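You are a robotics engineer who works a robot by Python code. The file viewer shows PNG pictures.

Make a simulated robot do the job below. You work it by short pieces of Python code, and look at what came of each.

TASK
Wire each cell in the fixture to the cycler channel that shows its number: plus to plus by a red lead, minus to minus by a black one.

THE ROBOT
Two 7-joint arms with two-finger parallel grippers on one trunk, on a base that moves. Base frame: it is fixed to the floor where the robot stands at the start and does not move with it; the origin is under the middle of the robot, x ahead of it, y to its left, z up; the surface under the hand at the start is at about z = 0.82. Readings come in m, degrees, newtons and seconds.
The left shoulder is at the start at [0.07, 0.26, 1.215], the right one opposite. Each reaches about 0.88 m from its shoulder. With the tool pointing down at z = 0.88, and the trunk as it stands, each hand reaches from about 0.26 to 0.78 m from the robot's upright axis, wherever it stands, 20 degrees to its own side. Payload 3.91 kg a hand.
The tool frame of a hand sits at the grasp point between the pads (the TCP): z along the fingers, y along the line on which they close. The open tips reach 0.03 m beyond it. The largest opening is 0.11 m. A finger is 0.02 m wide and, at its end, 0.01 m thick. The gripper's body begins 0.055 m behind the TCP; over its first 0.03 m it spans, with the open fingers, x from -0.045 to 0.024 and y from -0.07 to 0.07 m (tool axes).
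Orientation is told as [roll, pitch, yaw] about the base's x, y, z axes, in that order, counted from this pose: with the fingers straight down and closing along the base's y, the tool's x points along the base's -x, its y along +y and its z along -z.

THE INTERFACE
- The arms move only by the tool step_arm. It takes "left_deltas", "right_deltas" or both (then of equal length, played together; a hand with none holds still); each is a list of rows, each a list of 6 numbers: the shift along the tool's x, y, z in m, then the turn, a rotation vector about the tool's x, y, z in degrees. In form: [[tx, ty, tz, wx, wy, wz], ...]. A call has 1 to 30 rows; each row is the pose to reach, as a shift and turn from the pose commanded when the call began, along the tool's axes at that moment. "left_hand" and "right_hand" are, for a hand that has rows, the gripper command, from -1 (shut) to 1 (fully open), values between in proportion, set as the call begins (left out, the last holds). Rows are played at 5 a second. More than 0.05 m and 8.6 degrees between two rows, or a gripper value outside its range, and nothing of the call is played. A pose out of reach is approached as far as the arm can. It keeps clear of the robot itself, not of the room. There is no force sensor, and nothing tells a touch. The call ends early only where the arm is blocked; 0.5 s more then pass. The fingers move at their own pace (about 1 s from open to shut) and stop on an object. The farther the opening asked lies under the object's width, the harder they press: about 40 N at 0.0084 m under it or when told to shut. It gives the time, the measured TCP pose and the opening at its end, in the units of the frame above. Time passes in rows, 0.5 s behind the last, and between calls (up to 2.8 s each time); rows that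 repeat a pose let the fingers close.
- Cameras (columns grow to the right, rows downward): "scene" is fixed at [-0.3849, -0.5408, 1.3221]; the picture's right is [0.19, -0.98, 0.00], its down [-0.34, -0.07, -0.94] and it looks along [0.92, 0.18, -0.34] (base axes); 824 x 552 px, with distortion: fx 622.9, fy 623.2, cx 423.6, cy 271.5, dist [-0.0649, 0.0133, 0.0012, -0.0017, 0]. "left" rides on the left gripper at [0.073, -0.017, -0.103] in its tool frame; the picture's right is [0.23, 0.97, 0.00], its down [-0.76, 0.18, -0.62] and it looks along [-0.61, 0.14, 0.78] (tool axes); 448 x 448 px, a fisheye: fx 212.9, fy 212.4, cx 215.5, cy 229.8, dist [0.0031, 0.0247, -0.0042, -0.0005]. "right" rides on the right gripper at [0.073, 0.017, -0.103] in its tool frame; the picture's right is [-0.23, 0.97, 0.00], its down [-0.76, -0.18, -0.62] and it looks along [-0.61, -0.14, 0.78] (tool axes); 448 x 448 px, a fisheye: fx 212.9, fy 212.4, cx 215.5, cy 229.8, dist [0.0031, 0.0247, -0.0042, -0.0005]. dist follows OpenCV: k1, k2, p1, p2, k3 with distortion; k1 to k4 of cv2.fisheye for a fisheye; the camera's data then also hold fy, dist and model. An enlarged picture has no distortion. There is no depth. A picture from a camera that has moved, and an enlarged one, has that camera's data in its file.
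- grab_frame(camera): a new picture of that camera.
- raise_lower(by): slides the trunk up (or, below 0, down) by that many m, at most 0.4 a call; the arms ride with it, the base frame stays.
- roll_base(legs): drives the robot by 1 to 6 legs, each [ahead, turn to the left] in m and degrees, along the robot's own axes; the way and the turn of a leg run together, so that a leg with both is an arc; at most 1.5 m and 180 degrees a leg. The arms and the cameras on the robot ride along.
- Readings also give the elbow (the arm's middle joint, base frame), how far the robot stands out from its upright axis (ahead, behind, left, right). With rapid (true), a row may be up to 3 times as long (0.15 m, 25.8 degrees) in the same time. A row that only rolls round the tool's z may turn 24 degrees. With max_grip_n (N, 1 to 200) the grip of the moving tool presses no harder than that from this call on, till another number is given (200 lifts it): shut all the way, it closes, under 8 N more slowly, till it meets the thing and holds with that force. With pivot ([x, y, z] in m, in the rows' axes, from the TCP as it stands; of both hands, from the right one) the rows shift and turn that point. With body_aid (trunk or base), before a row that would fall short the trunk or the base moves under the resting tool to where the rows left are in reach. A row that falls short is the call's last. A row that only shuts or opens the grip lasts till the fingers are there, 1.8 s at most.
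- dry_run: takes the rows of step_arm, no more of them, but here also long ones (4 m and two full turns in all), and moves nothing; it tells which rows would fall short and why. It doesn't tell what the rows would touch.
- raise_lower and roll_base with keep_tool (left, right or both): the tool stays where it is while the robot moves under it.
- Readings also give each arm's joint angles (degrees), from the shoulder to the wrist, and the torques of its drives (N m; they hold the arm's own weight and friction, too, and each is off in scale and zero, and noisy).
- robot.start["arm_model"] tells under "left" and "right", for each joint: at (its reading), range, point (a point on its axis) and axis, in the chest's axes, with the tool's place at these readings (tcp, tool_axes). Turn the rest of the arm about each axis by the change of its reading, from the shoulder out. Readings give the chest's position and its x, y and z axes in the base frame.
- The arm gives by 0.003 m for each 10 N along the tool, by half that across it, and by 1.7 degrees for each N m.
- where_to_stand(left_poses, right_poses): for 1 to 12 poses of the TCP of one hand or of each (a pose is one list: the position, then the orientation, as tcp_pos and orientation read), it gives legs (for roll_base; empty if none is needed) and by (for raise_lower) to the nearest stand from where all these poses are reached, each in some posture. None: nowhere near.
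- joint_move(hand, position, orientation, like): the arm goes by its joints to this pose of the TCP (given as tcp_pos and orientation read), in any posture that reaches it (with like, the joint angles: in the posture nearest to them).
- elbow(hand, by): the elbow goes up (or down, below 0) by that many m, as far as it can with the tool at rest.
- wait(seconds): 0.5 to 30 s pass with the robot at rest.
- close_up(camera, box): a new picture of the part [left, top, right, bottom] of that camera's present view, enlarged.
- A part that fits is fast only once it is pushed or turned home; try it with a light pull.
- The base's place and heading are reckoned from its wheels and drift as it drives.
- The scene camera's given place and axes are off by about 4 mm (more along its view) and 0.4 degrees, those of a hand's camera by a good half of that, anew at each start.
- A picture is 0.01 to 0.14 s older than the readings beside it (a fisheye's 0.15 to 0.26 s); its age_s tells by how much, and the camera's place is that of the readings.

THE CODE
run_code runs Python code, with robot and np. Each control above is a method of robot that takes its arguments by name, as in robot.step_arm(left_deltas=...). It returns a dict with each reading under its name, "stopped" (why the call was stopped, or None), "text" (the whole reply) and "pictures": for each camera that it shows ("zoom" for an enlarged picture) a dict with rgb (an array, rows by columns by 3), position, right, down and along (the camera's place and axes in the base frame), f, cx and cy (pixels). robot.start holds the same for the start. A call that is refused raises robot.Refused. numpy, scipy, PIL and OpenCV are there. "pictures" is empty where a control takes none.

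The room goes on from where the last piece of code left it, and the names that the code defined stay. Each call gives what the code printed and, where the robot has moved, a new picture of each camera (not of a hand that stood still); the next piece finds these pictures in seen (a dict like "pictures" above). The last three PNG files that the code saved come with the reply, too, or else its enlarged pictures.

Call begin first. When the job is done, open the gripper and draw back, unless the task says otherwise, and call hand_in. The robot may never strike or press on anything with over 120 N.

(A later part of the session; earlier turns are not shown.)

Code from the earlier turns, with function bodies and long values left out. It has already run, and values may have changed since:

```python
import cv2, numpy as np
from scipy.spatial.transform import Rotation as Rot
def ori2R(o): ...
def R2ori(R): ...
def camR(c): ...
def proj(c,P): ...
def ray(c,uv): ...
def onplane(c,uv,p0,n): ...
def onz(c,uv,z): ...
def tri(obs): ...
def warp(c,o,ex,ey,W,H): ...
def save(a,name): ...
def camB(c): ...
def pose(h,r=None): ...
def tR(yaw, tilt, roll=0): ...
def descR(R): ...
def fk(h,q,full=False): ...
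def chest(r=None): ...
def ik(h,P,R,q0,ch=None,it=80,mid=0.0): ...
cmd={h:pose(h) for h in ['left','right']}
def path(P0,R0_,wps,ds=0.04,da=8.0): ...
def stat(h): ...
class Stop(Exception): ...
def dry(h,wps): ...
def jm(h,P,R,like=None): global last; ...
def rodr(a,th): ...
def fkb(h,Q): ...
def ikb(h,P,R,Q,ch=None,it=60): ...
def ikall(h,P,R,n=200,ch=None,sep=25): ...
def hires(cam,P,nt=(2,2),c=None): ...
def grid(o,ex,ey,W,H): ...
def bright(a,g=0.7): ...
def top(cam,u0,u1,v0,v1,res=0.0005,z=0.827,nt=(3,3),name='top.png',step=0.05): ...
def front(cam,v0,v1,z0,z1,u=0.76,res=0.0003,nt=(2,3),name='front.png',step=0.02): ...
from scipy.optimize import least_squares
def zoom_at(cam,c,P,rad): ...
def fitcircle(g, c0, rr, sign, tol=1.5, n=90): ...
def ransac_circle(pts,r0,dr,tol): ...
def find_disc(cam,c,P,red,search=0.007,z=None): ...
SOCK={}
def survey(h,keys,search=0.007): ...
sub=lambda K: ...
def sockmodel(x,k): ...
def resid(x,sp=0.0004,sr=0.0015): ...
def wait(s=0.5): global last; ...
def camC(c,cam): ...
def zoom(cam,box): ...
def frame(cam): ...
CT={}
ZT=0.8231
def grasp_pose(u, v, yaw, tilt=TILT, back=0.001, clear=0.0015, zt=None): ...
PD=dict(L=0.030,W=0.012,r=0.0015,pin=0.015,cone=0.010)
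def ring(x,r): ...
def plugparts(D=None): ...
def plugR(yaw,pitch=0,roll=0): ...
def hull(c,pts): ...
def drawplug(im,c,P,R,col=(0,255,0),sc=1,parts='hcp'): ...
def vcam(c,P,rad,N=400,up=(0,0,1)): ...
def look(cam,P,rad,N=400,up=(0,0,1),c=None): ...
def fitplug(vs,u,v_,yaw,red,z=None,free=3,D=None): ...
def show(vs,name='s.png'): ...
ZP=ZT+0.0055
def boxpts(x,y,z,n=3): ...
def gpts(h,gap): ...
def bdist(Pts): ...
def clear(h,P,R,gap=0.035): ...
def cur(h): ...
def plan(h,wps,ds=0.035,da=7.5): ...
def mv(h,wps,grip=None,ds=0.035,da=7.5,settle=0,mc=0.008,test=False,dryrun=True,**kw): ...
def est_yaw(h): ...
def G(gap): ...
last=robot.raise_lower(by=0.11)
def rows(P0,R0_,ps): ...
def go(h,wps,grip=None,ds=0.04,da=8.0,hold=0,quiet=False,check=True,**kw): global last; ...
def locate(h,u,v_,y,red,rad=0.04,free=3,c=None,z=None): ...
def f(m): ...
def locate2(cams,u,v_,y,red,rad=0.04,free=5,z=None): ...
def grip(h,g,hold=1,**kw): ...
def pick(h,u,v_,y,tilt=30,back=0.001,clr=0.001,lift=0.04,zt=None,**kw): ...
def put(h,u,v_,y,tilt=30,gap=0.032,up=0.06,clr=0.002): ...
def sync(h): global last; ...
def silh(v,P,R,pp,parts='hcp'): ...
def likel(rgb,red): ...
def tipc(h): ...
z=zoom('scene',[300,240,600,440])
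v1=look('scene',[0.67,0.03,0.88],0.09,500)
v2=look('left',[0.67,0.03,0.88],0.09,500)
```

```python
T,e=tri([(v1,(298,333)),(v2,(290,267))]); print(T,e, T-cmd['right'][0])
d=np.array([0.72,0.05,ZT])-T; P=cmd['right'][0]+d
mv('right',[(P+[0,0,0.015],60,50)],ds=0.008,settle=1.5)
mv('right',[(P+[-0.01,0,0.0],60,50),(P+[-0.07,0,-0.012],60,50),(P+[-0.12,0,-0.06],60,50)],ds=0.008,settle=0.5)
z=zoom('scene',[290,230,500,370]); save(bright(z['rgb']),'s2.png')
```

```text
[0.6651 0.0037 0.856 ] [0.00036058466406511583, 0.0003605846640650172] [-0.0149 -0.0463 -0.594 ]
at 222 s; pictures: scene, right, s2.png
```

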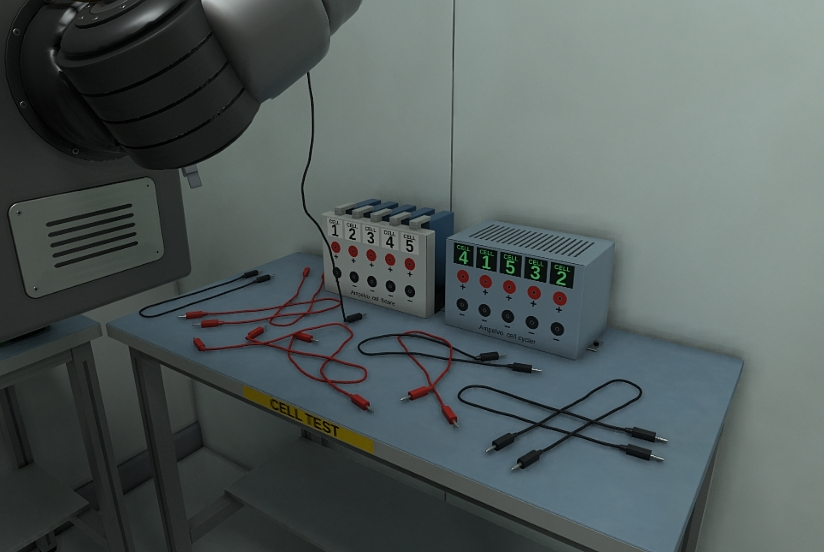

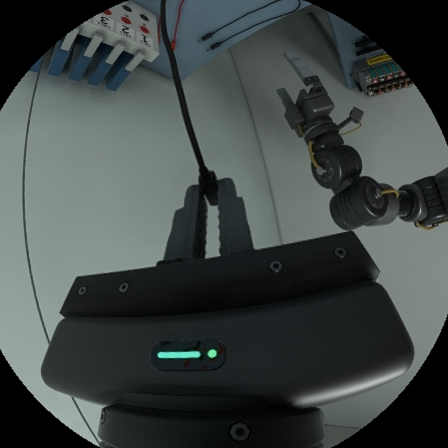

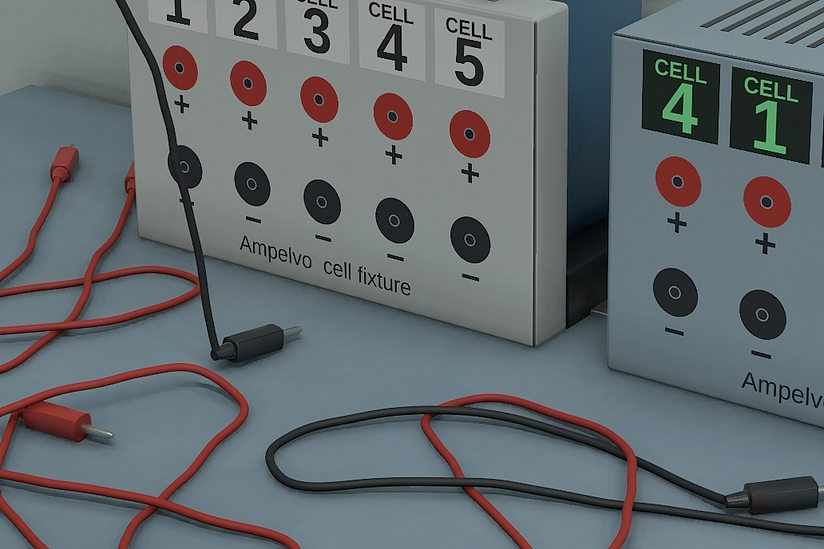

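```python
mv('right',[([0.60,-0.10,1.28],40,40),([0.59,-0.24,1.17],20,35),([0.60,-0.32,1.03],5,30)],ds=0.02,settle=1.0)
a=top('scene',0.58,0.77,-0.1,0.15,res=0.0005,name='top.png',nt=(1,1))
```

```text
at 230 s; pictures: scene, right, top.png
```

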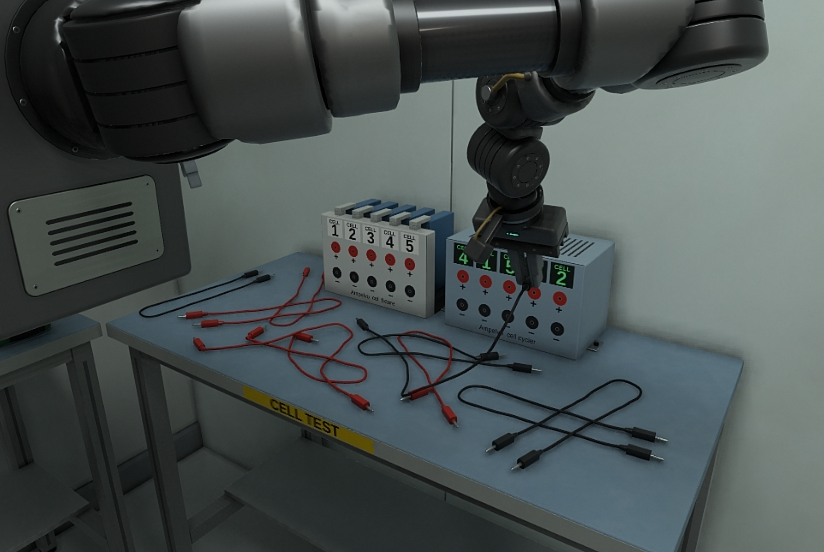

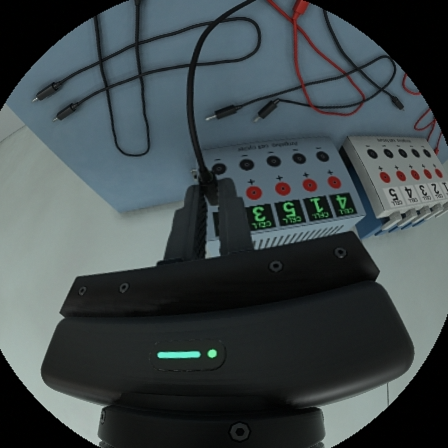

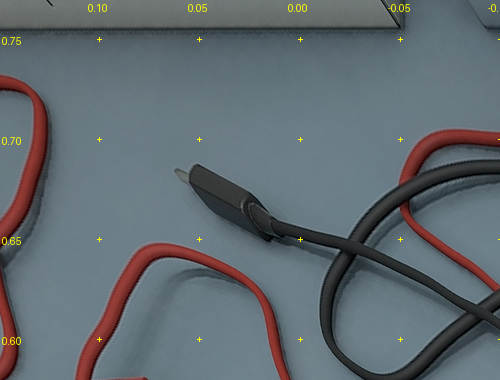

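```python
PY=np.degrees(0.0033); AX=np.array([np.cos(0.0033),np.sin(0.0033),0])
def nominal_inhand(tilt=30,back=-0.002,clr=0.001):
    P,R=grasp_pose(0,0,0,tilt,back,clr); return R.T@(np.array([0,0,ZP])-P), R.T@np.eye(3)
PH={'right':nominal_inhand()}
TIPL=PD['L']/2+PD['pin']
def ins_pose(h,k,stand):
    p,Rp=PH[h]; R=plugR(PY)@Rp.T
    # keep tool roll level
    y,t,r=descR(R); R=tR(y,t,0); ax=R@Rp[:,0]
    return SOCK[k]-AX*stand-ax*TIPL-R@p,y,t
def refine(cam,keys,c=None,search=0.004,sp=0.0012,sr=0.003,minfr=0.5):
    c=c or frame(cam); obs=[]
    for k in keys:
        uv=proj(c,SOCK[k])
        if cam!='scene' and np.linalg.norm(uv-[215,230])>200: continue
        o=find_disc(cam,c,SOCK[k],k[2]=='r',search)
        if o and o['fr']>minfr and abs(o['r']-0.012)<0.0006: obs.append((k,o['d']))
    cR=camR(c); cp=c['position']
    def f(m):
        p=cp+cR@m[:3]; R=cR@Rot.from_rotvec(m[3:]).as_matrix()
        return np.r_[np.concatenate([np.cross(R.T@(SOCK[k]-p),d)/0.00007 for k,d in obs]+[[]]),m[:3]/sp,m[3:]/sr]
    s=least_squares(f,np.zeros(6),x_scale=0.001); 
    print(cam,'discs',[''.join(map(str,k)) for k,_ in obs],'corr',(s.x*1000).round(1),'res',np.abs(s.fun[:-6]).max().round(1) if obs else None)
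    return s.x
def corr(c,m):
    d=dict(c); R=camR(c); d['position']=c['position']+R@m[:3]; R=R@Rot.from_rotvec(m[3:]).as_matrix(); d['right'],d['down'],d['along']=R.T; return d
def lookm(cam,P,rad,m,N=500,c=None,up=(0,0,1)):
    c=c or frame(cam); P=np.asarray(P,float); return vcam(corr(zoom_at(cam,c,P,rad*1.15),m),P,rad,N,up)
def toolfrom(h,c):
    p,Rc=CT[h]; R=camR(c)@Rc.T; return c['position']-R@p,R
def near(k,n=2):
    L=[kk for kk in SOCK if kk!=k and np.linalg.norm(SOCK[kk]-SOCK[k])<0.1]
    return sorted(L,key=lambda kk:np.linalg.norm(SOCK[kk]-SOCK[k])+0.03*(kk[2]!=k[2]))
M={}
def measure(h,k,side,nown=6,nside=3,center=None):
    c=frame(h); m=refine(h,near(k)[:nown],c); Pt,Rt=toolfrom(h,corr(c,m))
    p,Rp=PH[h]; Pp=Pt+Rt@p; Rw=Rt@Rp; tip=Pp+Rw[:,0]*TIPL
    v1=lookm(h,Pp+Rw[:,0]*0.008,0.022,m,c=c)
    c2=frame(side); sg=np.sign(c2['position'][1]-SOCK[k][1])
    ks=[kk for kk in near(k) if (SOCK[kk][1]-SOCK[k][1])*sg>-0.01][:nside]
    m2=refine(side,ks+[k],c2); v2=lookm(side,(tip+SOCK[k])/2-AX*0.01,0.022,m2,c=c2)
    M.update(h=h,k=k,Pt=Pt,Rt=Rt,v1=v1,v2=v2,cmd=cmd[h])
    print('tool-cmd',((Pt-cmd[h][0])*1000).round(1),descR(Rt).round(2),'tip-sock',((tip-SOCK[k])*1000).round(1))
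    overlay()
def overlay():
    h=M['h']; k=M['k']; p,Rp=PH[h]; Pp=M['Pt']+M['Rt']@p; Rw=M['Rt']@Rp; ims=[]
    for v in (M['v1'],M['v2']):
        im=bright(v['rgb'],0.6); raw=im.copy(); drawplug(im,v,Pp,Rw); im=(0.5*im+0.5*raw).astype(np.uint8)
        cv2.polylines(im,[np.round(proj(v,SOCK[k]+ring(0,0.0025))*16).astype(np.int32)],True,(255,255,0),1,cv2.LINE_AA,4)
        a,b=proj(v,np.array([SOCK[k],SOCK[k]-AX*0.06])); 
        for s in np.arange(0,1,1/12): cv2.circle(im,tuple(np.round(proj(v,SOCK[k]-AX*0.06*s)*16).astype(int).tolist()),16,(0,255,255),-1,cv2.LINE_AA,4)
        ims.append(im)
    show(ims)
k=('C',1,'k'); P,y,t=ins_pose('right',k,0.008); print(P,y,t)
sync('left'); mv('left',[([0.60,0.2,1.06],-60,20),([0.62,0.04,1.0],-70,25)])
mv('right',[(P+[-0.07,-0.03,0.06],y,t),(P+[-0.025,0,0],y,t)],ds=0.025); mv('right',[(P,y,t)],ds=0.008,settle=1.5)
measure('right',k,'left')
```

```text
[ 0.7113 -0.1703  0.8977] 0.18907607239316992 29.999999999999996
right discs ['C2k', 'C0k', 'C3k'] corr [ 0.3 -0.8 -0.2  0.8  0.7 -0.8] res 0.1
left discs ['C0k', 'C1r', 'C0r', 'C1k'] corr [-0.8 -0.2  0.2 -0.6 -0.7 -0.6] res 0.2
tool-cmd [ 0.3 -1.2  0.7] [ 0.37 29.8  -0.06] tip-sock [-7.8 -1.1  0.6]
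at 238 s; pictures: scene, right, left, s.png
```

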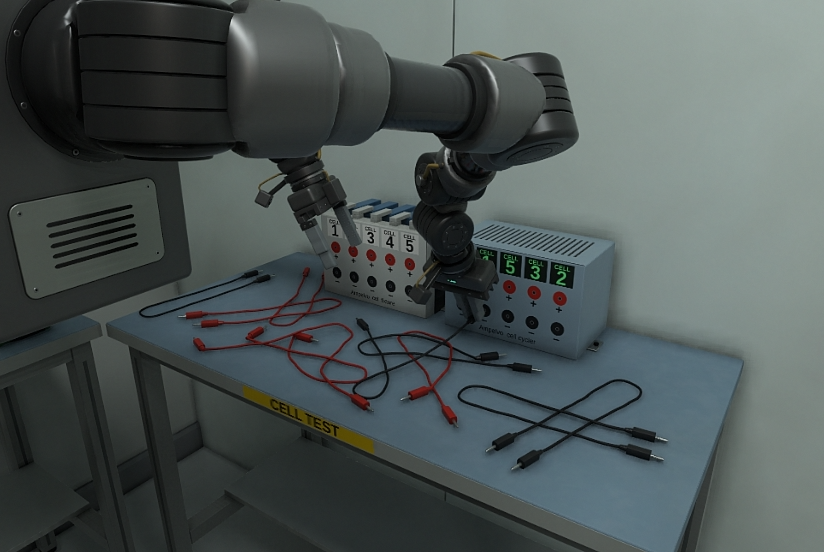

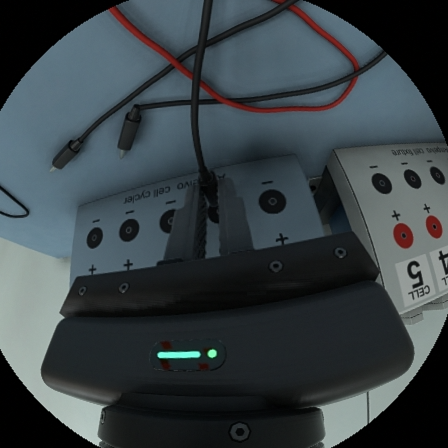

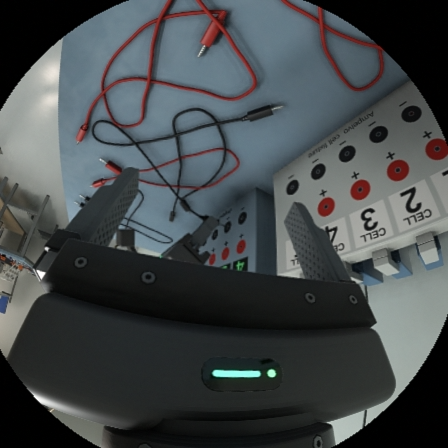

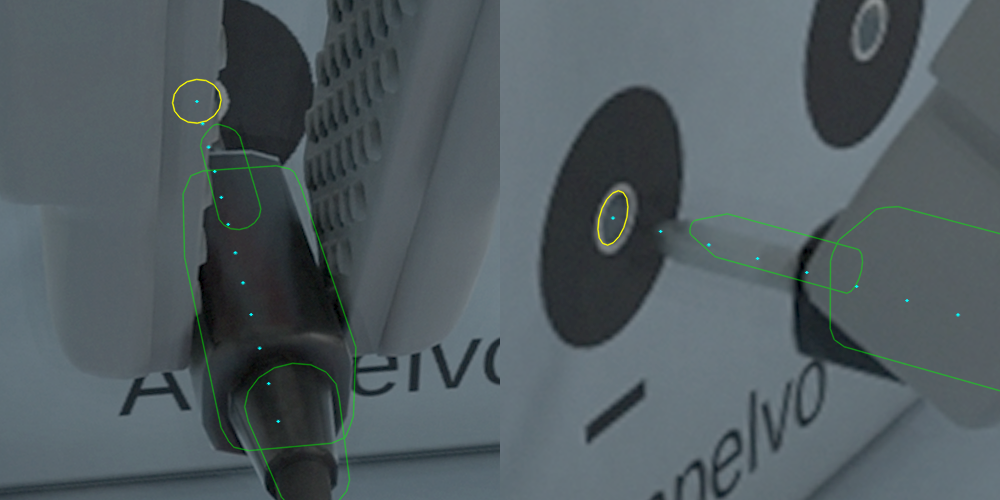

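```python
def clicks(tip=None,ax=None,cone=None,ftop=None,rtop=None,otip=None,sy=0.0004,draw=True):
    h=M['h']; p0,Rp0=PH[h]; Pt,Rt=M['Pt'],M['Rt']; v1,v2=M['v1'],M['v2']; L=PD['L']/2
    def un(x): return p0+x[:3]*.001, Rp0@plugR(x[4],x[3])
    def f(x):
        p,Rp=un(x); P=Pt+Rt@p; R=Rt@Rp; o=[]
        if tip is not None: o+=list((proj(v2,P+R[:,0]*TIPL)-np.array(tip)+[500,0])/2)
        if ax is not None:
            a,b=proj(v2,np.array([P+R[:,0]*TIPL,P+R[:,0]*L])); n=(b-a)/np.linalg.norm(b-a); q=np.array(ax)-[500,0]-a; o+=[(q[0]*n[1]-q[1]*n[0])/2]
        for uv,loc,s in [(cone,[-L-PD['cone'],0,0],4),(ftop,[L,0,0.0057],4),(rtop,[-L,0,0.0055],6),(otip,[TIPL,0,0],3)]:
            if uv is not None: o+=list((proj(v1,P+R@np.array(loc))-np.array(uv))/s)
        o+=[p[1]/sy,x[0]/5,x[2]/5,x[3]/10,np.degrees(Rp[1,0])/1.0]
        return np.array(o)
    s=least_squares(f,np.zeros(5)); PH[h]=un(s.x); p,Rp=PH[h]; R=Rt@Rp; tp=Pt+Rt@p+R[:,0]*TIPL
    print('dx',s.x.round(2),'res',s.fun.round(1),'p',(p*1000).round(1)); print('tip-sock',((tp-SOCK[M['k']])*1000).round(2),'yaw,pitch',np.degrees([R[1,0],R[2,0]]).round(1))
    if draw: overlay()
clicks(tip=(665,234),ax=(795,275),cone=(305,477),ftop=(246,153),rtop=(270,340))
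```

```text
dx [-2.05 -0.27  3.74  0.15 -1.24] res [-0.3  0.4 -1.  -0.9 -0.  -1.6  1.   2.3  0.2 -0.7 -0.4  0.7  0.  -1.2] p [-0.1 -0.3 33.2]
tip-sock [-4.15 -2.06 -1.56] yaw,pitch [-0.9 -0. ]
at 238 s; pictures: s.png
```

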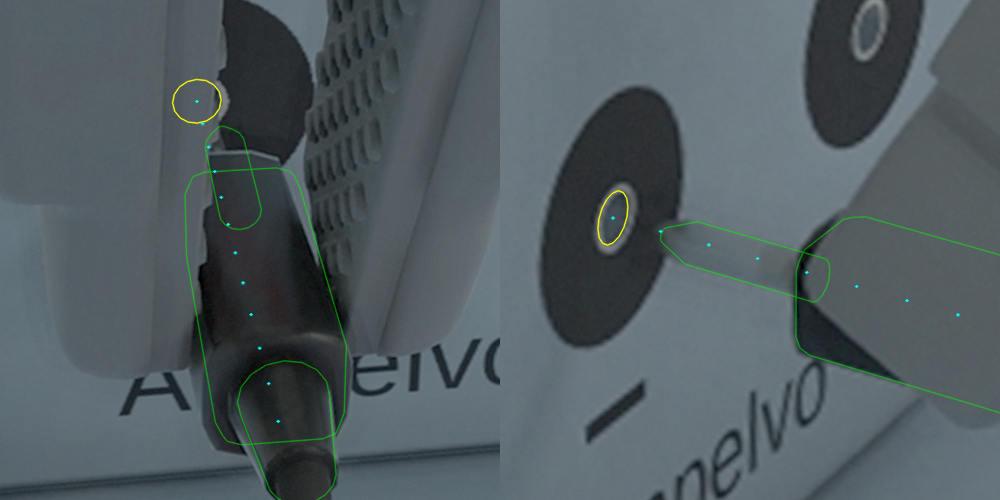

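```python
PD.update(W=0.0112,r=0.001)
def clicks(tip=None,ax=None,cone=None,ftop=None,rtop=None,otip=None,sy=0.0005,syaw=0.3,draw=True):
    h=M['h']; p0,Rp0=PH[h]; Pt,Rt=M['Pt'],M['Rt']; v1,v2=M['v1'],M['v2']; L=PD['L']/2
    def un(x): return p0+x[:3]*.001, Rp0@plugR(x[4],x[3])
    def f(x):
        p,Rp=un(x); P=Pt+Rt@p; R=Rt@Rp; o=[]
        if tip is not None: o+=list((proj(v2,P+R[:,0]*TIPL)-np.array(tip)+[500,0])/2)
        if ax is not None:
            a,b=proj(v2,np.array([P+R[:,0]*TIPL,P+R[:,0]*L])); n=(b-a)/np.linalg.norm(b-a); q=np.array(ax)-[500,0]-a; o+=[(q[0]*n[1]-q[1]*n[0])/2]
        for uv,loc,s in [(cone,[-L-PD['cone'],0,0],4),(otip,[TIPL,0,0],3)]:
            if uv is not None: o+=list((proj(v1,P+R@np.array(loc))-np.array(uv))/s)
        if ftop is not None: o+=[(proj(v1,P+R@np.array([L,0,0.006]))[1]-ftop)/5]
        o+=[p[1]/sy,x[0]/5,x[2]/5,x[3]/10,np.degrees(Rp[1,0])/syaw]
        return np.array(o)
    s=least_squares(f,np.zeros(5)); PH[h]=un(s.x); p,Rp=PH[h]; R=Rt@Rp; tp=Pt+Rt@p+R[:,0]*TIPL
    print('dx',s.x.round(2),'res',s.fun.round(1),'p',(p*1000).round(1)); print('tip-sock',((tp-SOCK[M['k']])*1000).round(2),'yaw,pitch',np.degrees([R[1,0],R[2,0]]).round(1))
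    if draw: overlay()
def align(stand,settle=1.5):
    # move so that the measured plug lies on the socket axis, tip 'stand' before the panel
    h=M['h']; k=M['k']; p,Rp=PH[h]; Pt,Rt=M['Pt'],M['Rt']; Pc,Rc=M['cmd']
    ax=Rt@Rp[:,0]; dR=Rot.from_rotvec(np.cross(ax,AX)).as_matrix()
    R1=dR@Rt; P1=SOCK[k]-AX*stand-R1@(p+Rp[:,0]*TIPL)
    y,t,r=descR(dR@Rc); mv(h,[(Pc+P1-Pt,y,t,r)],ds=0.003,da=2,settle=settle,dryrun=False)
clicks(tip=(665,234),ax=(795,275),cone=(305,477),ftop=153,draw=False)
align(0.002)
measure('right',k,'left',nown=4,nside=2)
```

```text
dx [ 0.32  0.32 -0.6   0.27  1.18] res [-0.5  0.8 -1.1  0.1  0.5  0.1  0.1  0.1 -0.1  0.  -0.2] p [ 0.2  0.1 32.6]
tip-sock [-4.72 -1.11 -1.05] yaw,pitch [0.3 0.2]
right discs ['C2k', 'C0k', 'C3k'] corr [-0.6  0.4 -0.3 -0.4  0.5 -1.1] res 0.5
left discs ['C0k', 'C1r', 'C1k'] corr [-0.8 -0.1  0.2 -0.4 -0.8 -0.6] res 0.3
tool-cmd [-0.2 -0.9  0.2] [-0.19 29.87 -0.06] tip-sock [-2.3 -0.  -0.3]
at 241 s; pictures: scene, s.png
```

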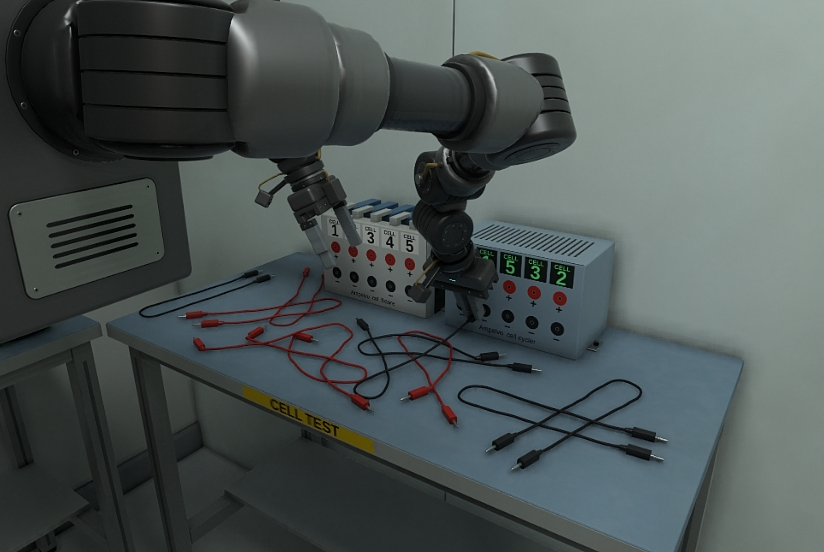

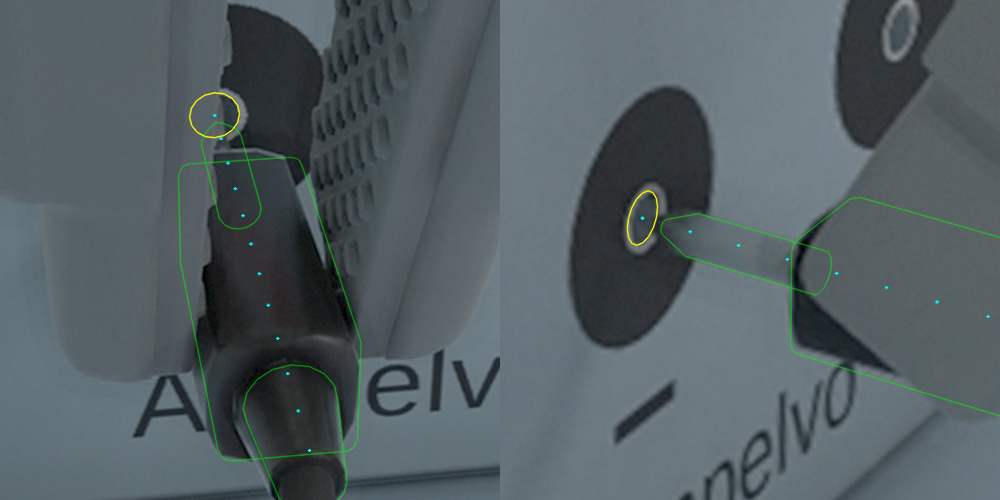

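```python
c=frame('right'); m=refine('right',near(k)[:3],c)
v1=lookm('right',SOCK[k]-AX*0.005,0.009,m,c=c)
c2=frame('scene'); m2=refine('scene',[('C',3,'k'),('C',4,'k'),('C',2,'k')],c2); v2=lookm('scene',SOCK[k]-AX*0.01,0.03,m2,c=c2)
p,Rp=PH['right']; Pp=M['Pt']+M['Rt']@p; Rw=M['Rt']@Rp
show([bright(v1['rgb'],0.45),drawplug(bright(v1['rgb'],0.45),v1,Pp,Rw),drawplug(bright(v2['rgb'],0.5),v2,Pp,Rw)])
```

```text
right discs ['C2k', 'C0k'] corr [-0.4  0.4 -0.3 -0.6 -0.4 -1.1] res 0.1
scene discs ['C3k', 'C4k', 'C2k'] corr [ 0.  -0.  -0.3  0.  -0.1  0. ] res 0.3
at 241 s; pictures: s.png
```

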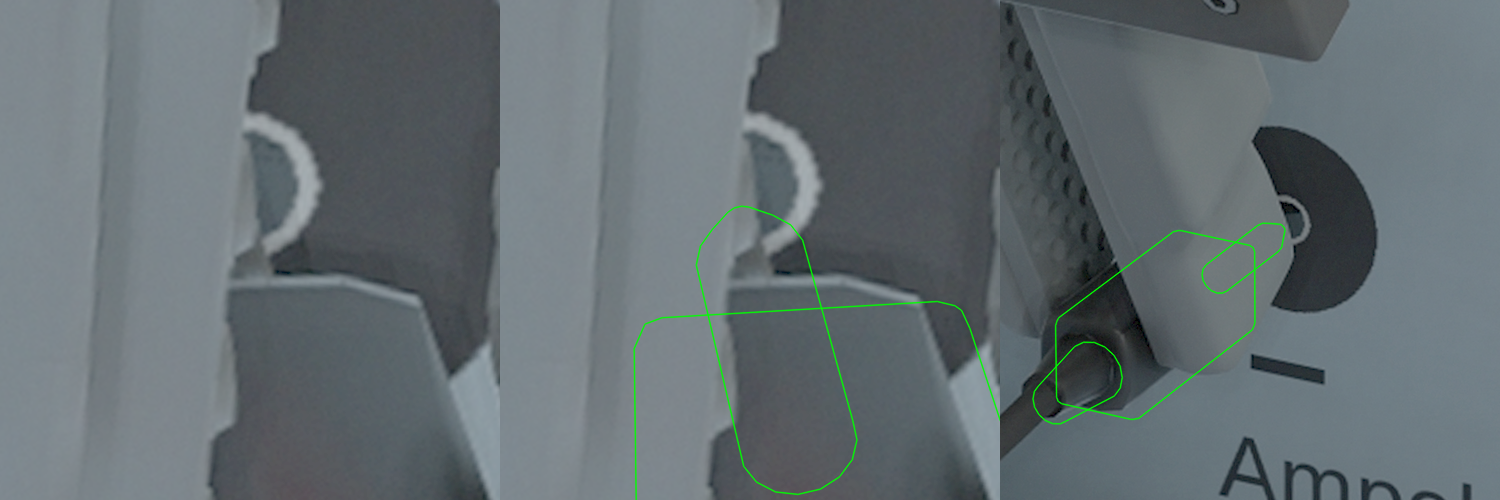

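```python
def push(h,d,dv=0,dz=0,ds=0.0015,settle=1.0):
    P,y,t,r=cur(h); mv(h,[(P+AX*d+[0,dv,dz],y,t,r)],ds=ds,settle=settle,dryrun=False,mc=0.004)
    print('lag',((pose(h)[0]-cmd[h][0])*1000).round(1),'torq',last[h+'_joint torques'])
print('torq',last['right_joint torques'])
push('right',0.0005,dv=-0.0003,dz=0.0003); push('right',0.0065)
measure('right',k,'left',nown=4,nside=2)
```

```text
torq [29.56, 0.62, 5.26, -0.66, 0.45, -0.56, -0.08]
lag [-0.1 -0.2 -0.3] torq [29.57, 0.62, 5.4, -0.63, 0.46, -0.53, -0.08]
lag [ 0.5 -0.7 -1.1] torq [30.42, -2.4, 6.19, -0.18, 1.15, -0.34, -0.17]
right discs ['C2k', 'C0k', 'C3k'] corr [-1.2  0.4 -1.5 -0.2 -0.7  0.1] res 0.5
left discs ['C0k', 'C1r', 'C1k'] corr [-0.6 -0.1  0.1 -0.3 -0.9 -0.4] res 0.2
tool-cmd [-0.2 -1.6 -0.9] [-0.58 29.84 -0.39] tip-sock [ 4.6 -1.4 -1.1]
at 245 s; pictures: scene, right, s.png
```

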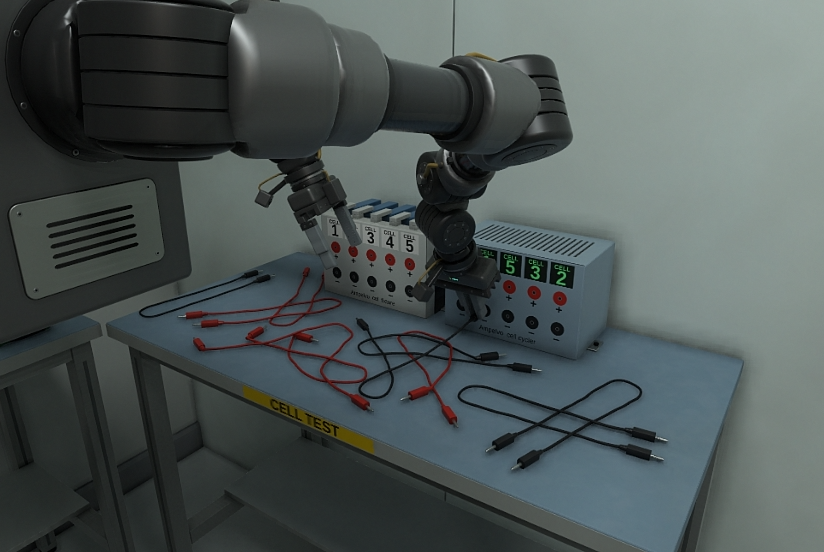

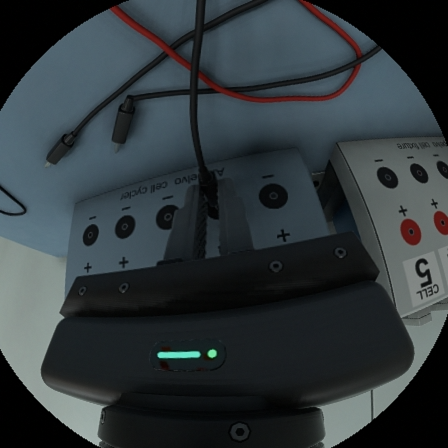

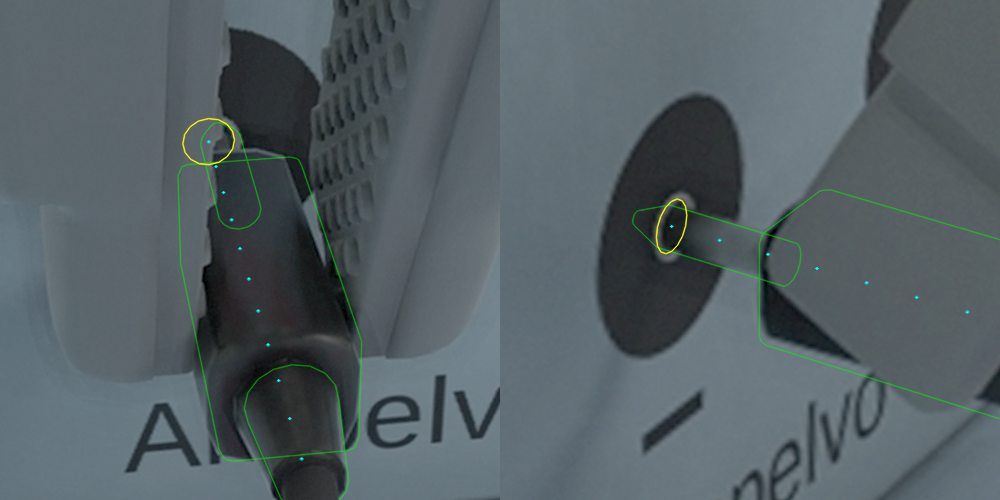

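```python
def force(h,t0,t1=None):
    t1=np.array(t1 if t1 is not None else last[h+'_joint torques']); p,Rt,ax,pt=fk(h,last[h+'_joint angles'],True); cp,cR=chest()
    tip=p+Rt@(PH[h][0]+PH[h][1][:,0]*0.02); J=np.cross(ax,tip-pt); w=1/np.array([1,1,.6,.6,.2,.2,.1])
    return (cR@np.linalg.lstsq(J*w[:,None],(t1-np.array(t0))*w,rcond=None)[0]).round(1)
T0=[29.57, 0.62, 5.4, -0.63, 0.46, -0.53, -0.08]; print(force('right',T0))
push('right',0.0,dv=-0.0008,dz=-0.0008); print(force('right',T0))
for i in range(2):
    push('right',0.005); print(force('right',T0))
measure('right',k,'left',nown=4,nside=2)
```

```text
[0.7 2.7 0.2]
lag [ 0.4 -0.  -0.4] torq [29.99, -1.11, 5.84, -0.3, 1.01, -0.41, -0.13]
[ 1.1  2.  -0.5]
lag [-0.5 -1.5  0.4] torq [30.61, -0.95, 5.74, -0.89, 1.03, -0.6, -0.11]
[ 2.1  1.5 -0.5]
lag [-2.9 -1.2  0.4] torq [32.67, -1.25, 6.28, -1.97, 1.57, -1.13, -0.13]
[5.2 1.7 0.2]
right discs ['C2k', 'C0k', 'C3k'] corr [-0.4 -0.2 -1.6  0.4 -0.4 -0.2] res 0.2
left discs ['C0k', 'C1r', 'C1k'] corr [-0.  -0.2 -1.  -0.8  0.2 -0.8] res 0.4
tool-cmd [-2.5 -0.9  0.2] [-0.44 29.52 -0.3 ] tip-sock [12.1 -1.4 -1.1]
at 250 s; pictures: scene, right, s.png
```

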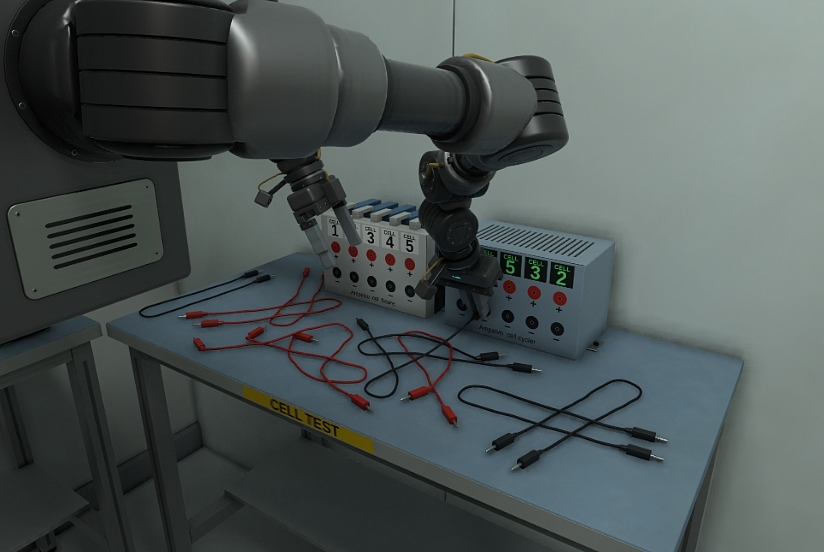

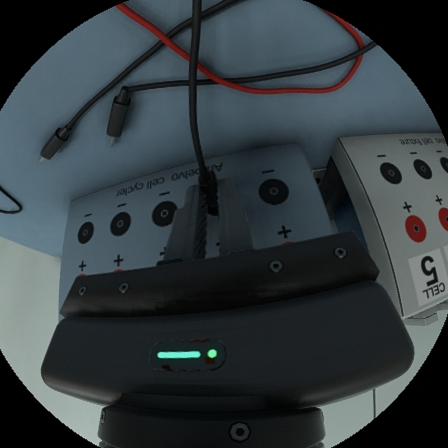

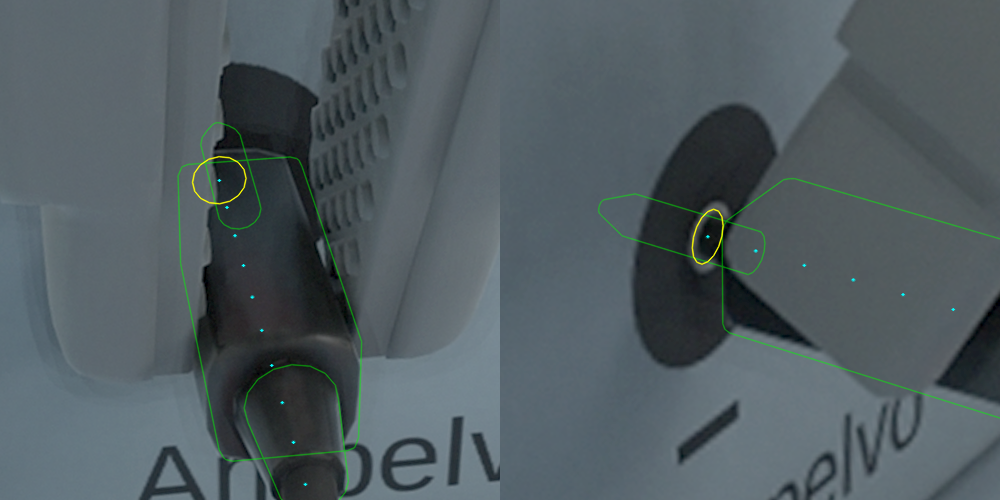

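```python
def depth(h,k,n=4):
    c=frame(h); m=refine(h,near(k)[:n],c); Pt,Rt=toolfrom(h,corr(c,m)); p,Rp=PH[h]
    tip=Pt+Rt@(p+Rp[:,0]*TIPL); print('tool-cmd',((Pt-cmd[h][0])*1000).round(1),descR(Rt).round(2),'tip-sock',((tip-SOCK[k])*1000).round(1)); return tip-SOCK[k]
for d in (0.003,0.002):
    push('right',d); print(force('right',T0)); depth('right',k)
measure('right',k,'left',nown=4,nside=2)
```

```text
lag [-4.5 -0.6 -0.2] torq [34.94, -1.93, 7.13, -2.48, 2.03, -1.49, -0.13]
[6.3 2.2 2.7]
right discs ['C2k', 'C0k', 'C3k'] corr [-0.9 -0.2 -0.9  0.3 -0.7 -0.3] res 0.2
tool-cmd [-4.5 -0.8  0.5] [-0.45 29.1  -0.42] tip-sock [12.9 -1.3 -1.1]
lag [-2.5 -0.5 -0.1] torq [33.32, -1.13, 6.53, -2.2, 1.75, -1.23, -0.13]
[5.8 1.8 0.7]
right discs ['C2k', 'C0k', 'C3k'] corr [-0.7 -0.1 -0.7 -0.  -1.2 -0.7] res 0.2
tool-cmd [-3.  -0.8  0.2] [-0.33 29.41 -0.32] tip-sock [16.6 -1.2 -1.1]
right discs ['C2k', 'C0k', 'C3k'] corr [-0.7 -0.1 -0.7 -0.  -1.2 -0.7] res 0.2
left discs ['C0k', 'C1r', 'C1k'] corr [ 0.2 -0.3 -1.  -1.1 -0.1 -1. ] res 0.5
tool-cmd [-3.  -0.8  0.2] [-0.33 29.41 -0.31] tip-sock [16.6 -1.2 -1.1]
at 253 s; pictures: scene, right, s.png
```

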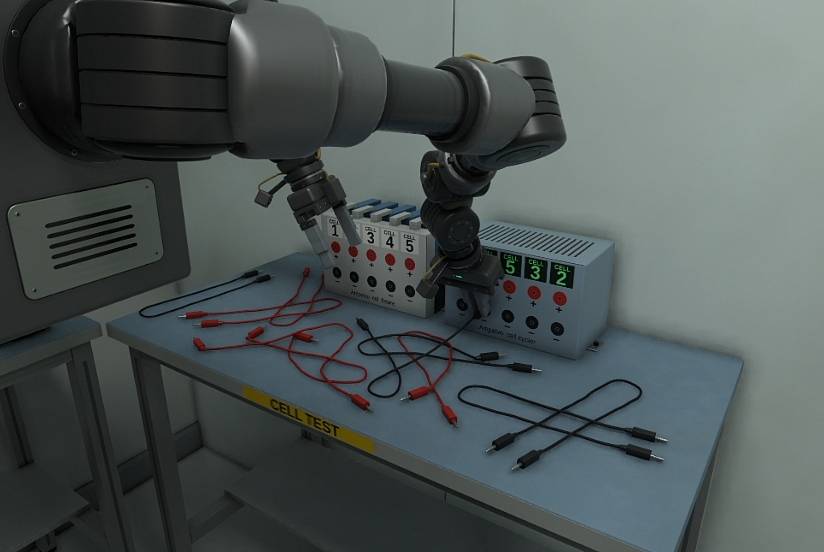

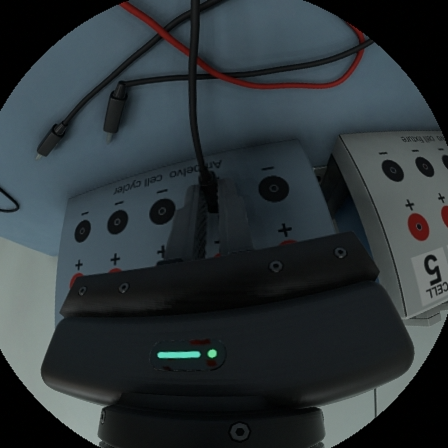

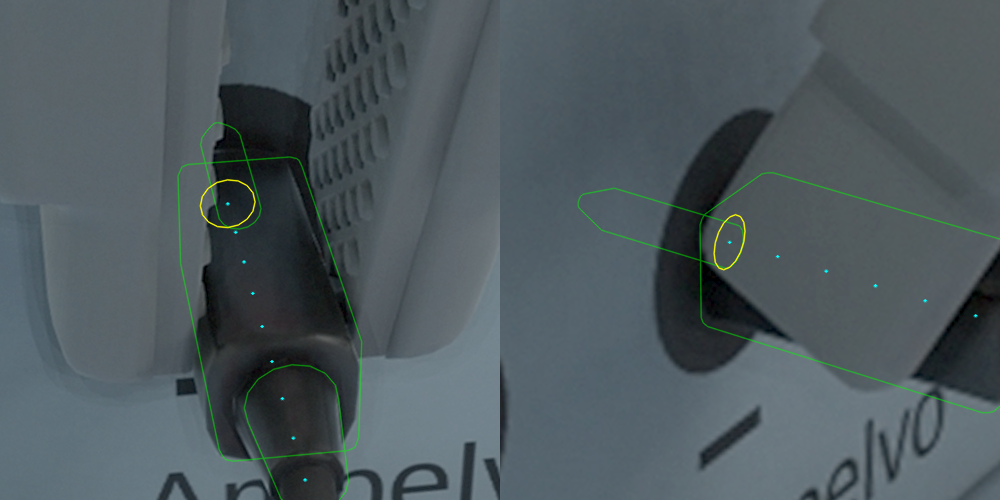

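```python
push('right',0.002); depth('right',k)
push('right',-0.0062,ds=0.002); depth('right',k); print(force('right',T0))
push('right',0.0012,settle=0)
def release(h,gap=0.026):
    grip(h,G(gap),hold=2); P,y,t,r=cur(h)
    mv(h,[(P+[-0.004,0,0.004],y,t,r),(P+[-0.025,0,0.035],y,t,r)],ds=0.008,dryrun=False,mc=0.004,settle=1.0)
release('right')
def check(k,side,rad=0.035):
    c=frame(side); sg=np.sign(c['position'][1]-SOCK[k][1])
    m=refine(side,[kk for kk in near(k) if (SOCK[kk][1]-SOCK[k][1])*sg>-0.01][:3],c)
    v=lookm(side,SOCK[k]-AX*0.018,rad,m,c=c); im=bright(v['rgb'],0.6); raw=im.copy()
    drawplug(im,v,SOCK[k]-AX*PD['L']/2,plugR(PY),parts='hc'); return (0.4*im+0.6*raw).astype(np.uint8)
show([check(k,'left'),check(k,'scene')])
```

```text
lag [-4.1 -1.4 -0.2] torq [34.48, -0.71, 6.46, -2.76, 1.92, -1.57, -0.11]
right discs ['C2k', 'C0k', 'C3k'] corr [-0.3 -0.6 -0.3  0.6 -0.2 -0.5] res 0.4
tool-cmd [-4.1 -0.9  0.3] [-0.28 29.17 -0.27] tip-sock [17.4 -1.2 -1.3]
lag [ 1.7 -1.4 -0.6] torq [28.73, -1.92, 5.52, 0.51, 0.74, 0.02, -0.12]
right discs ['C2k', 'C0k', 'C3k'] corr [-0.6  0.7  0.3 -0.8 -0.7 -0.2] res 0.0
tool-cmd [ 1.7 -0.7 -0.1] [-0.43 29.95 -0.27] tip-sock [17.4 -1.2 -1.1]
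[-1.1  2.3 -1. ]
lag [ 0.5 -1.4 -0.6] torq [28.72, -1.55, 5.38, 0.28, 0.73, 0.04, -0.1]
left discs ['C0k', 'C1r', 'C0r'] corr [-0.7 -0.6 -0.7  0.1 -1.1  0.5] res 0.4
scene discs ['C2k', 'C1r', 'C3k'] corr [ 0.2 -0.   1.3 -0.1  0.   0.5] res 0.8
at 261 s; pictures: scene, right, s.png
```

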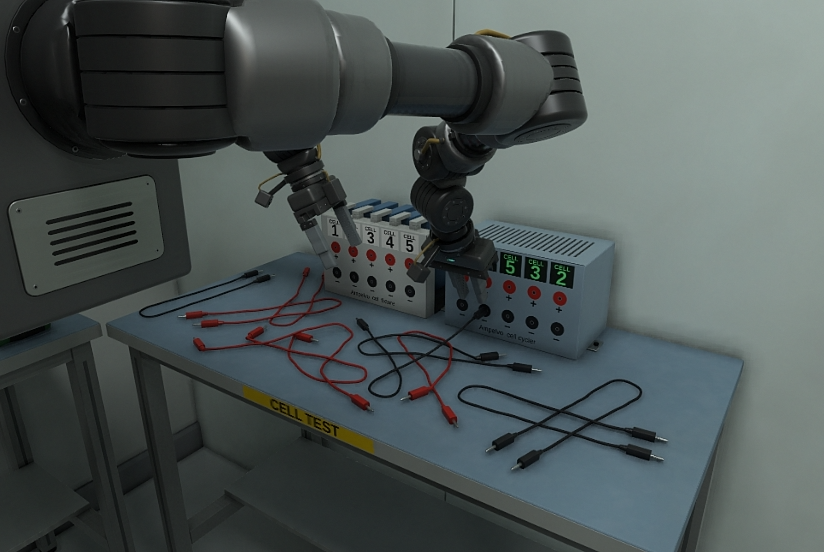

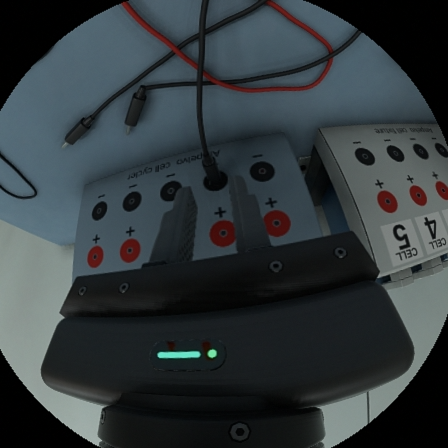

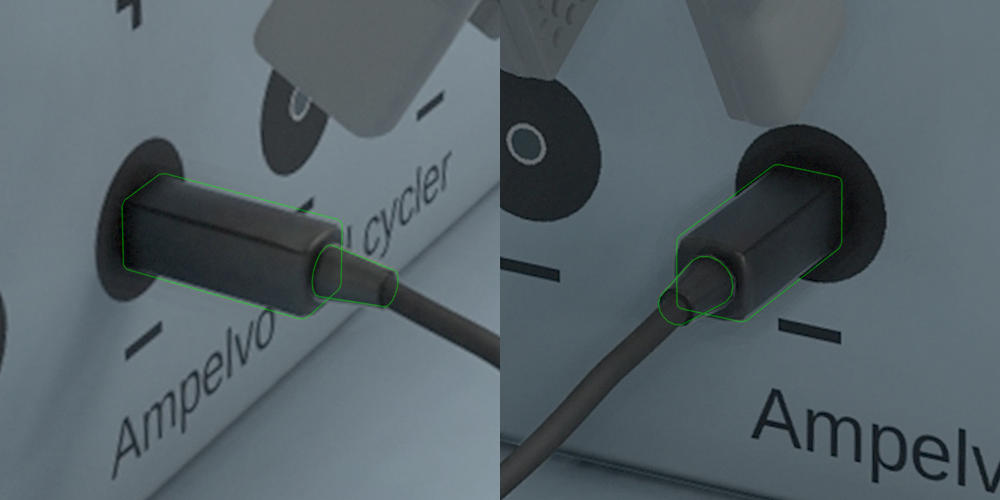

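```python
DONE=[k]; YOFF={'right':0.0008,'left':0.0}
mv('right',[([0.62,-0.25,1.02],15,20)])
mv('left',[([0.64,0.10,1.0],-20,10)],settle=1.0)
Pp,a,im=locate2(['left'],0.668,0.036,55,False,free=3); show([im])
for y in (a[0],a[0]-15):
    print([ (o[0].round().astype(int).tolist(),o[1].round(2),round(o[2])) for o in ikall('left',*grasp_pose(Pp[0],Pp[1],y),n=100)][:3])
P,R=grasp_pose(Pp[0],Pp[1],a[0])
try: mv('left',[(P+[0,0,0.05],a[0],30),(P,a[0],30)],test=True)
except Stop: pass
```

```text
plug [0.6682 0.0332 0.8286] [61.3  0.   0. ] 0.75
[([47, -14, -52, 46, -9, -96, 114], array([0.4 , 0.15, 1.07]), 9), ([46, -15, -57, 45, 19, -95, 91], array([0.39, 0.14, 1.06]), 8), ([52, -16, -48, 36, -42, -91, 144], array([0.42, 0.14, 1.1 ]), 7)]
[([43, -8, -54, 58, -8, -94, 102], array([0.38, 0.18, 1.04]), 15), ([49, -10, -50, 48, -51, -90, 140], array([0.41, 0.17, 1.08]), 13), ([42, -11, -61, 55, 33, -93, 68], array([0.38, 0.16, 1.04]), 12)]
DRY 14 left hand would fall short: row 6, 7, 8, 9, 10, 11, 12, 13, 14 (row 6: joint 5, 7 at its end (1 is at the shoulder); short by 0.009 m and 7.0 degrees; another posture of the arm reaches the last pose; with body_aid the robot looks for a place from which the rows are in reach)
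at 266 s; pictures: scene, right, left, s.png
```

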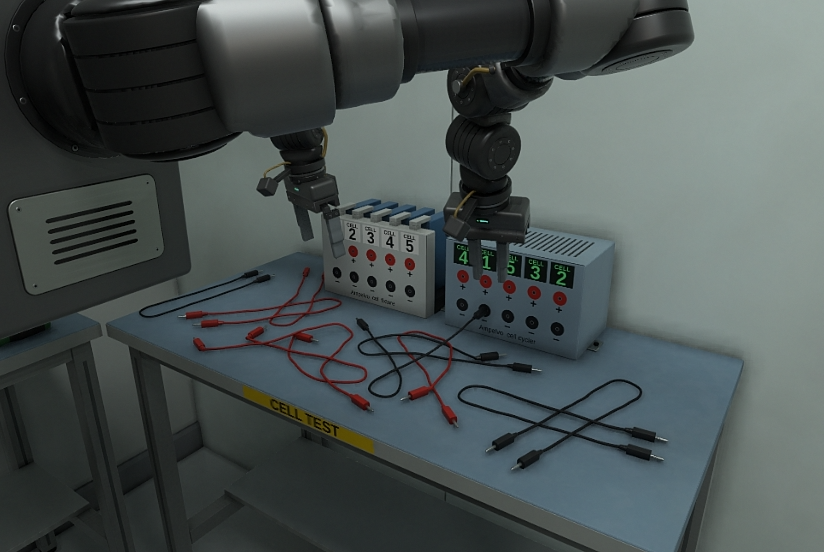

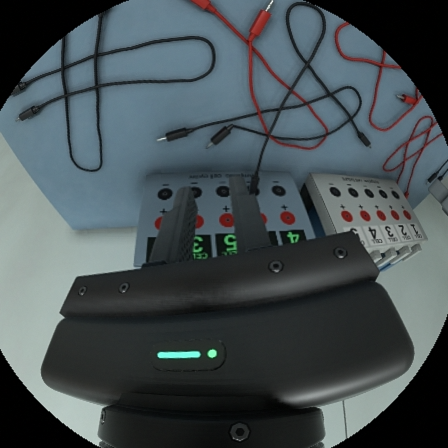

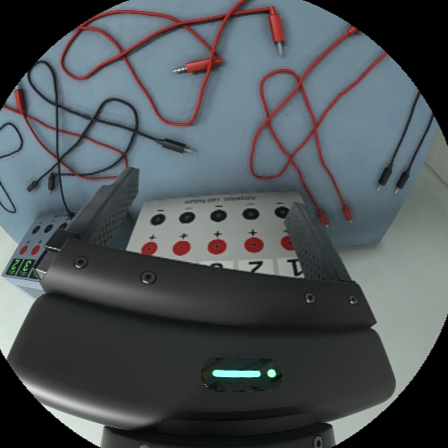

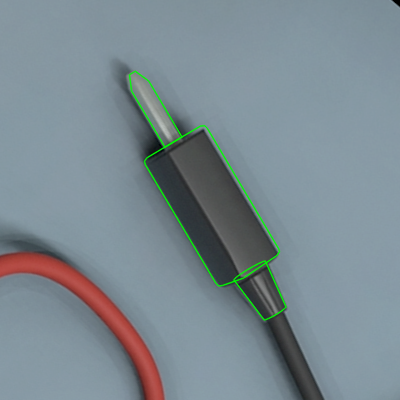

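```python
def elbow(h,by):
    global last
    last=robot.elbow(hand=h,by=by); print(stat(h), last['stopped'])
mv('left',[([0.64,0.06,0.96],-10,30)],grip=G(0.028))
elbow('left',-0.2)
try: mv('left',[(P+[0,0,0.05],a[0],30),(P,a[0],30)],test=True)
except Stop: pass
```

```text
left P=[0.6405 0.0587 0.9605] ytr=[-10.2  30.    0.1] gap=0.0286 q=[68, 13, -74, 90, -83, -48, 146] el=[0.47 0.32 1.17] None
DRY 12 left hand would fall short: row 4, 5, 6, 7, 8, 9, 10, 11, 12 (row 4: joint 5, 7 at its end (1 is at the shoulder); short by 0.007 m and 9.0 degrees; another posture of the arm reaches the last pose; with body_aid the robot looks for a place from which the rows are in reach)
at 269 s; pictures: scene, left
```

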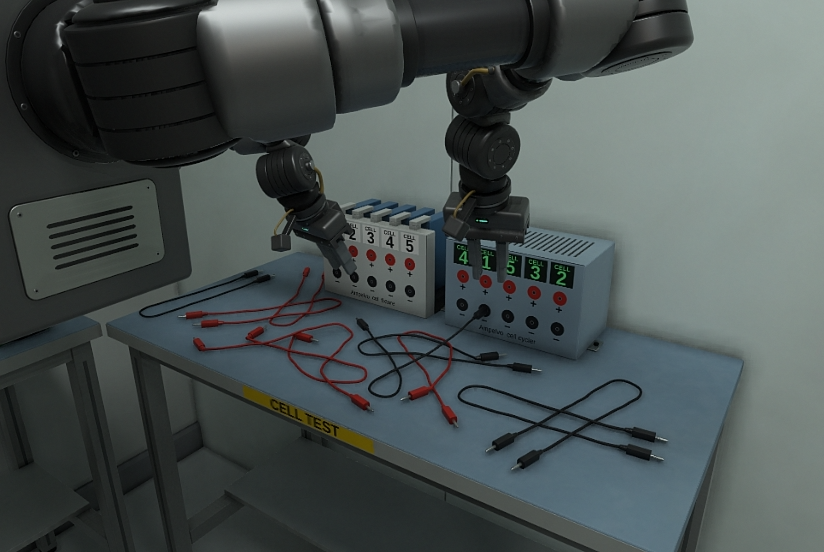

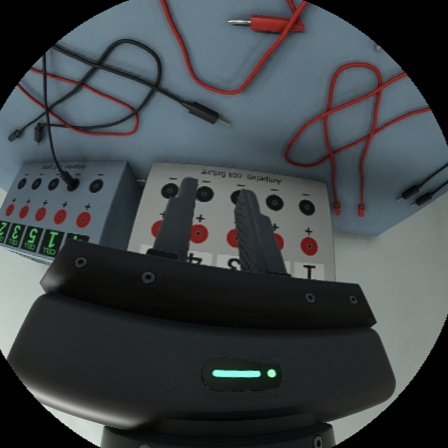

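```python
mv('left',[([0.69,0.10,0.92],-10,40)])
elbow('left',-0.2)
try: mv('left',[(P+[0,0,0.06],a[0],30),(P,a[0],30)],test=True)
except Stop: pass
```

```text
left P=[0.6899 0.0998 0.9197] ytr=[-9.8 39.9  0.1] gap=0.0286 q=[26, 1, -25, 91, -3, -76, 20] el=[0.31 0.25 0.97] None
ok [0.0356 0.0481 0.0015]
at 272 s; pictures: scene, left
```

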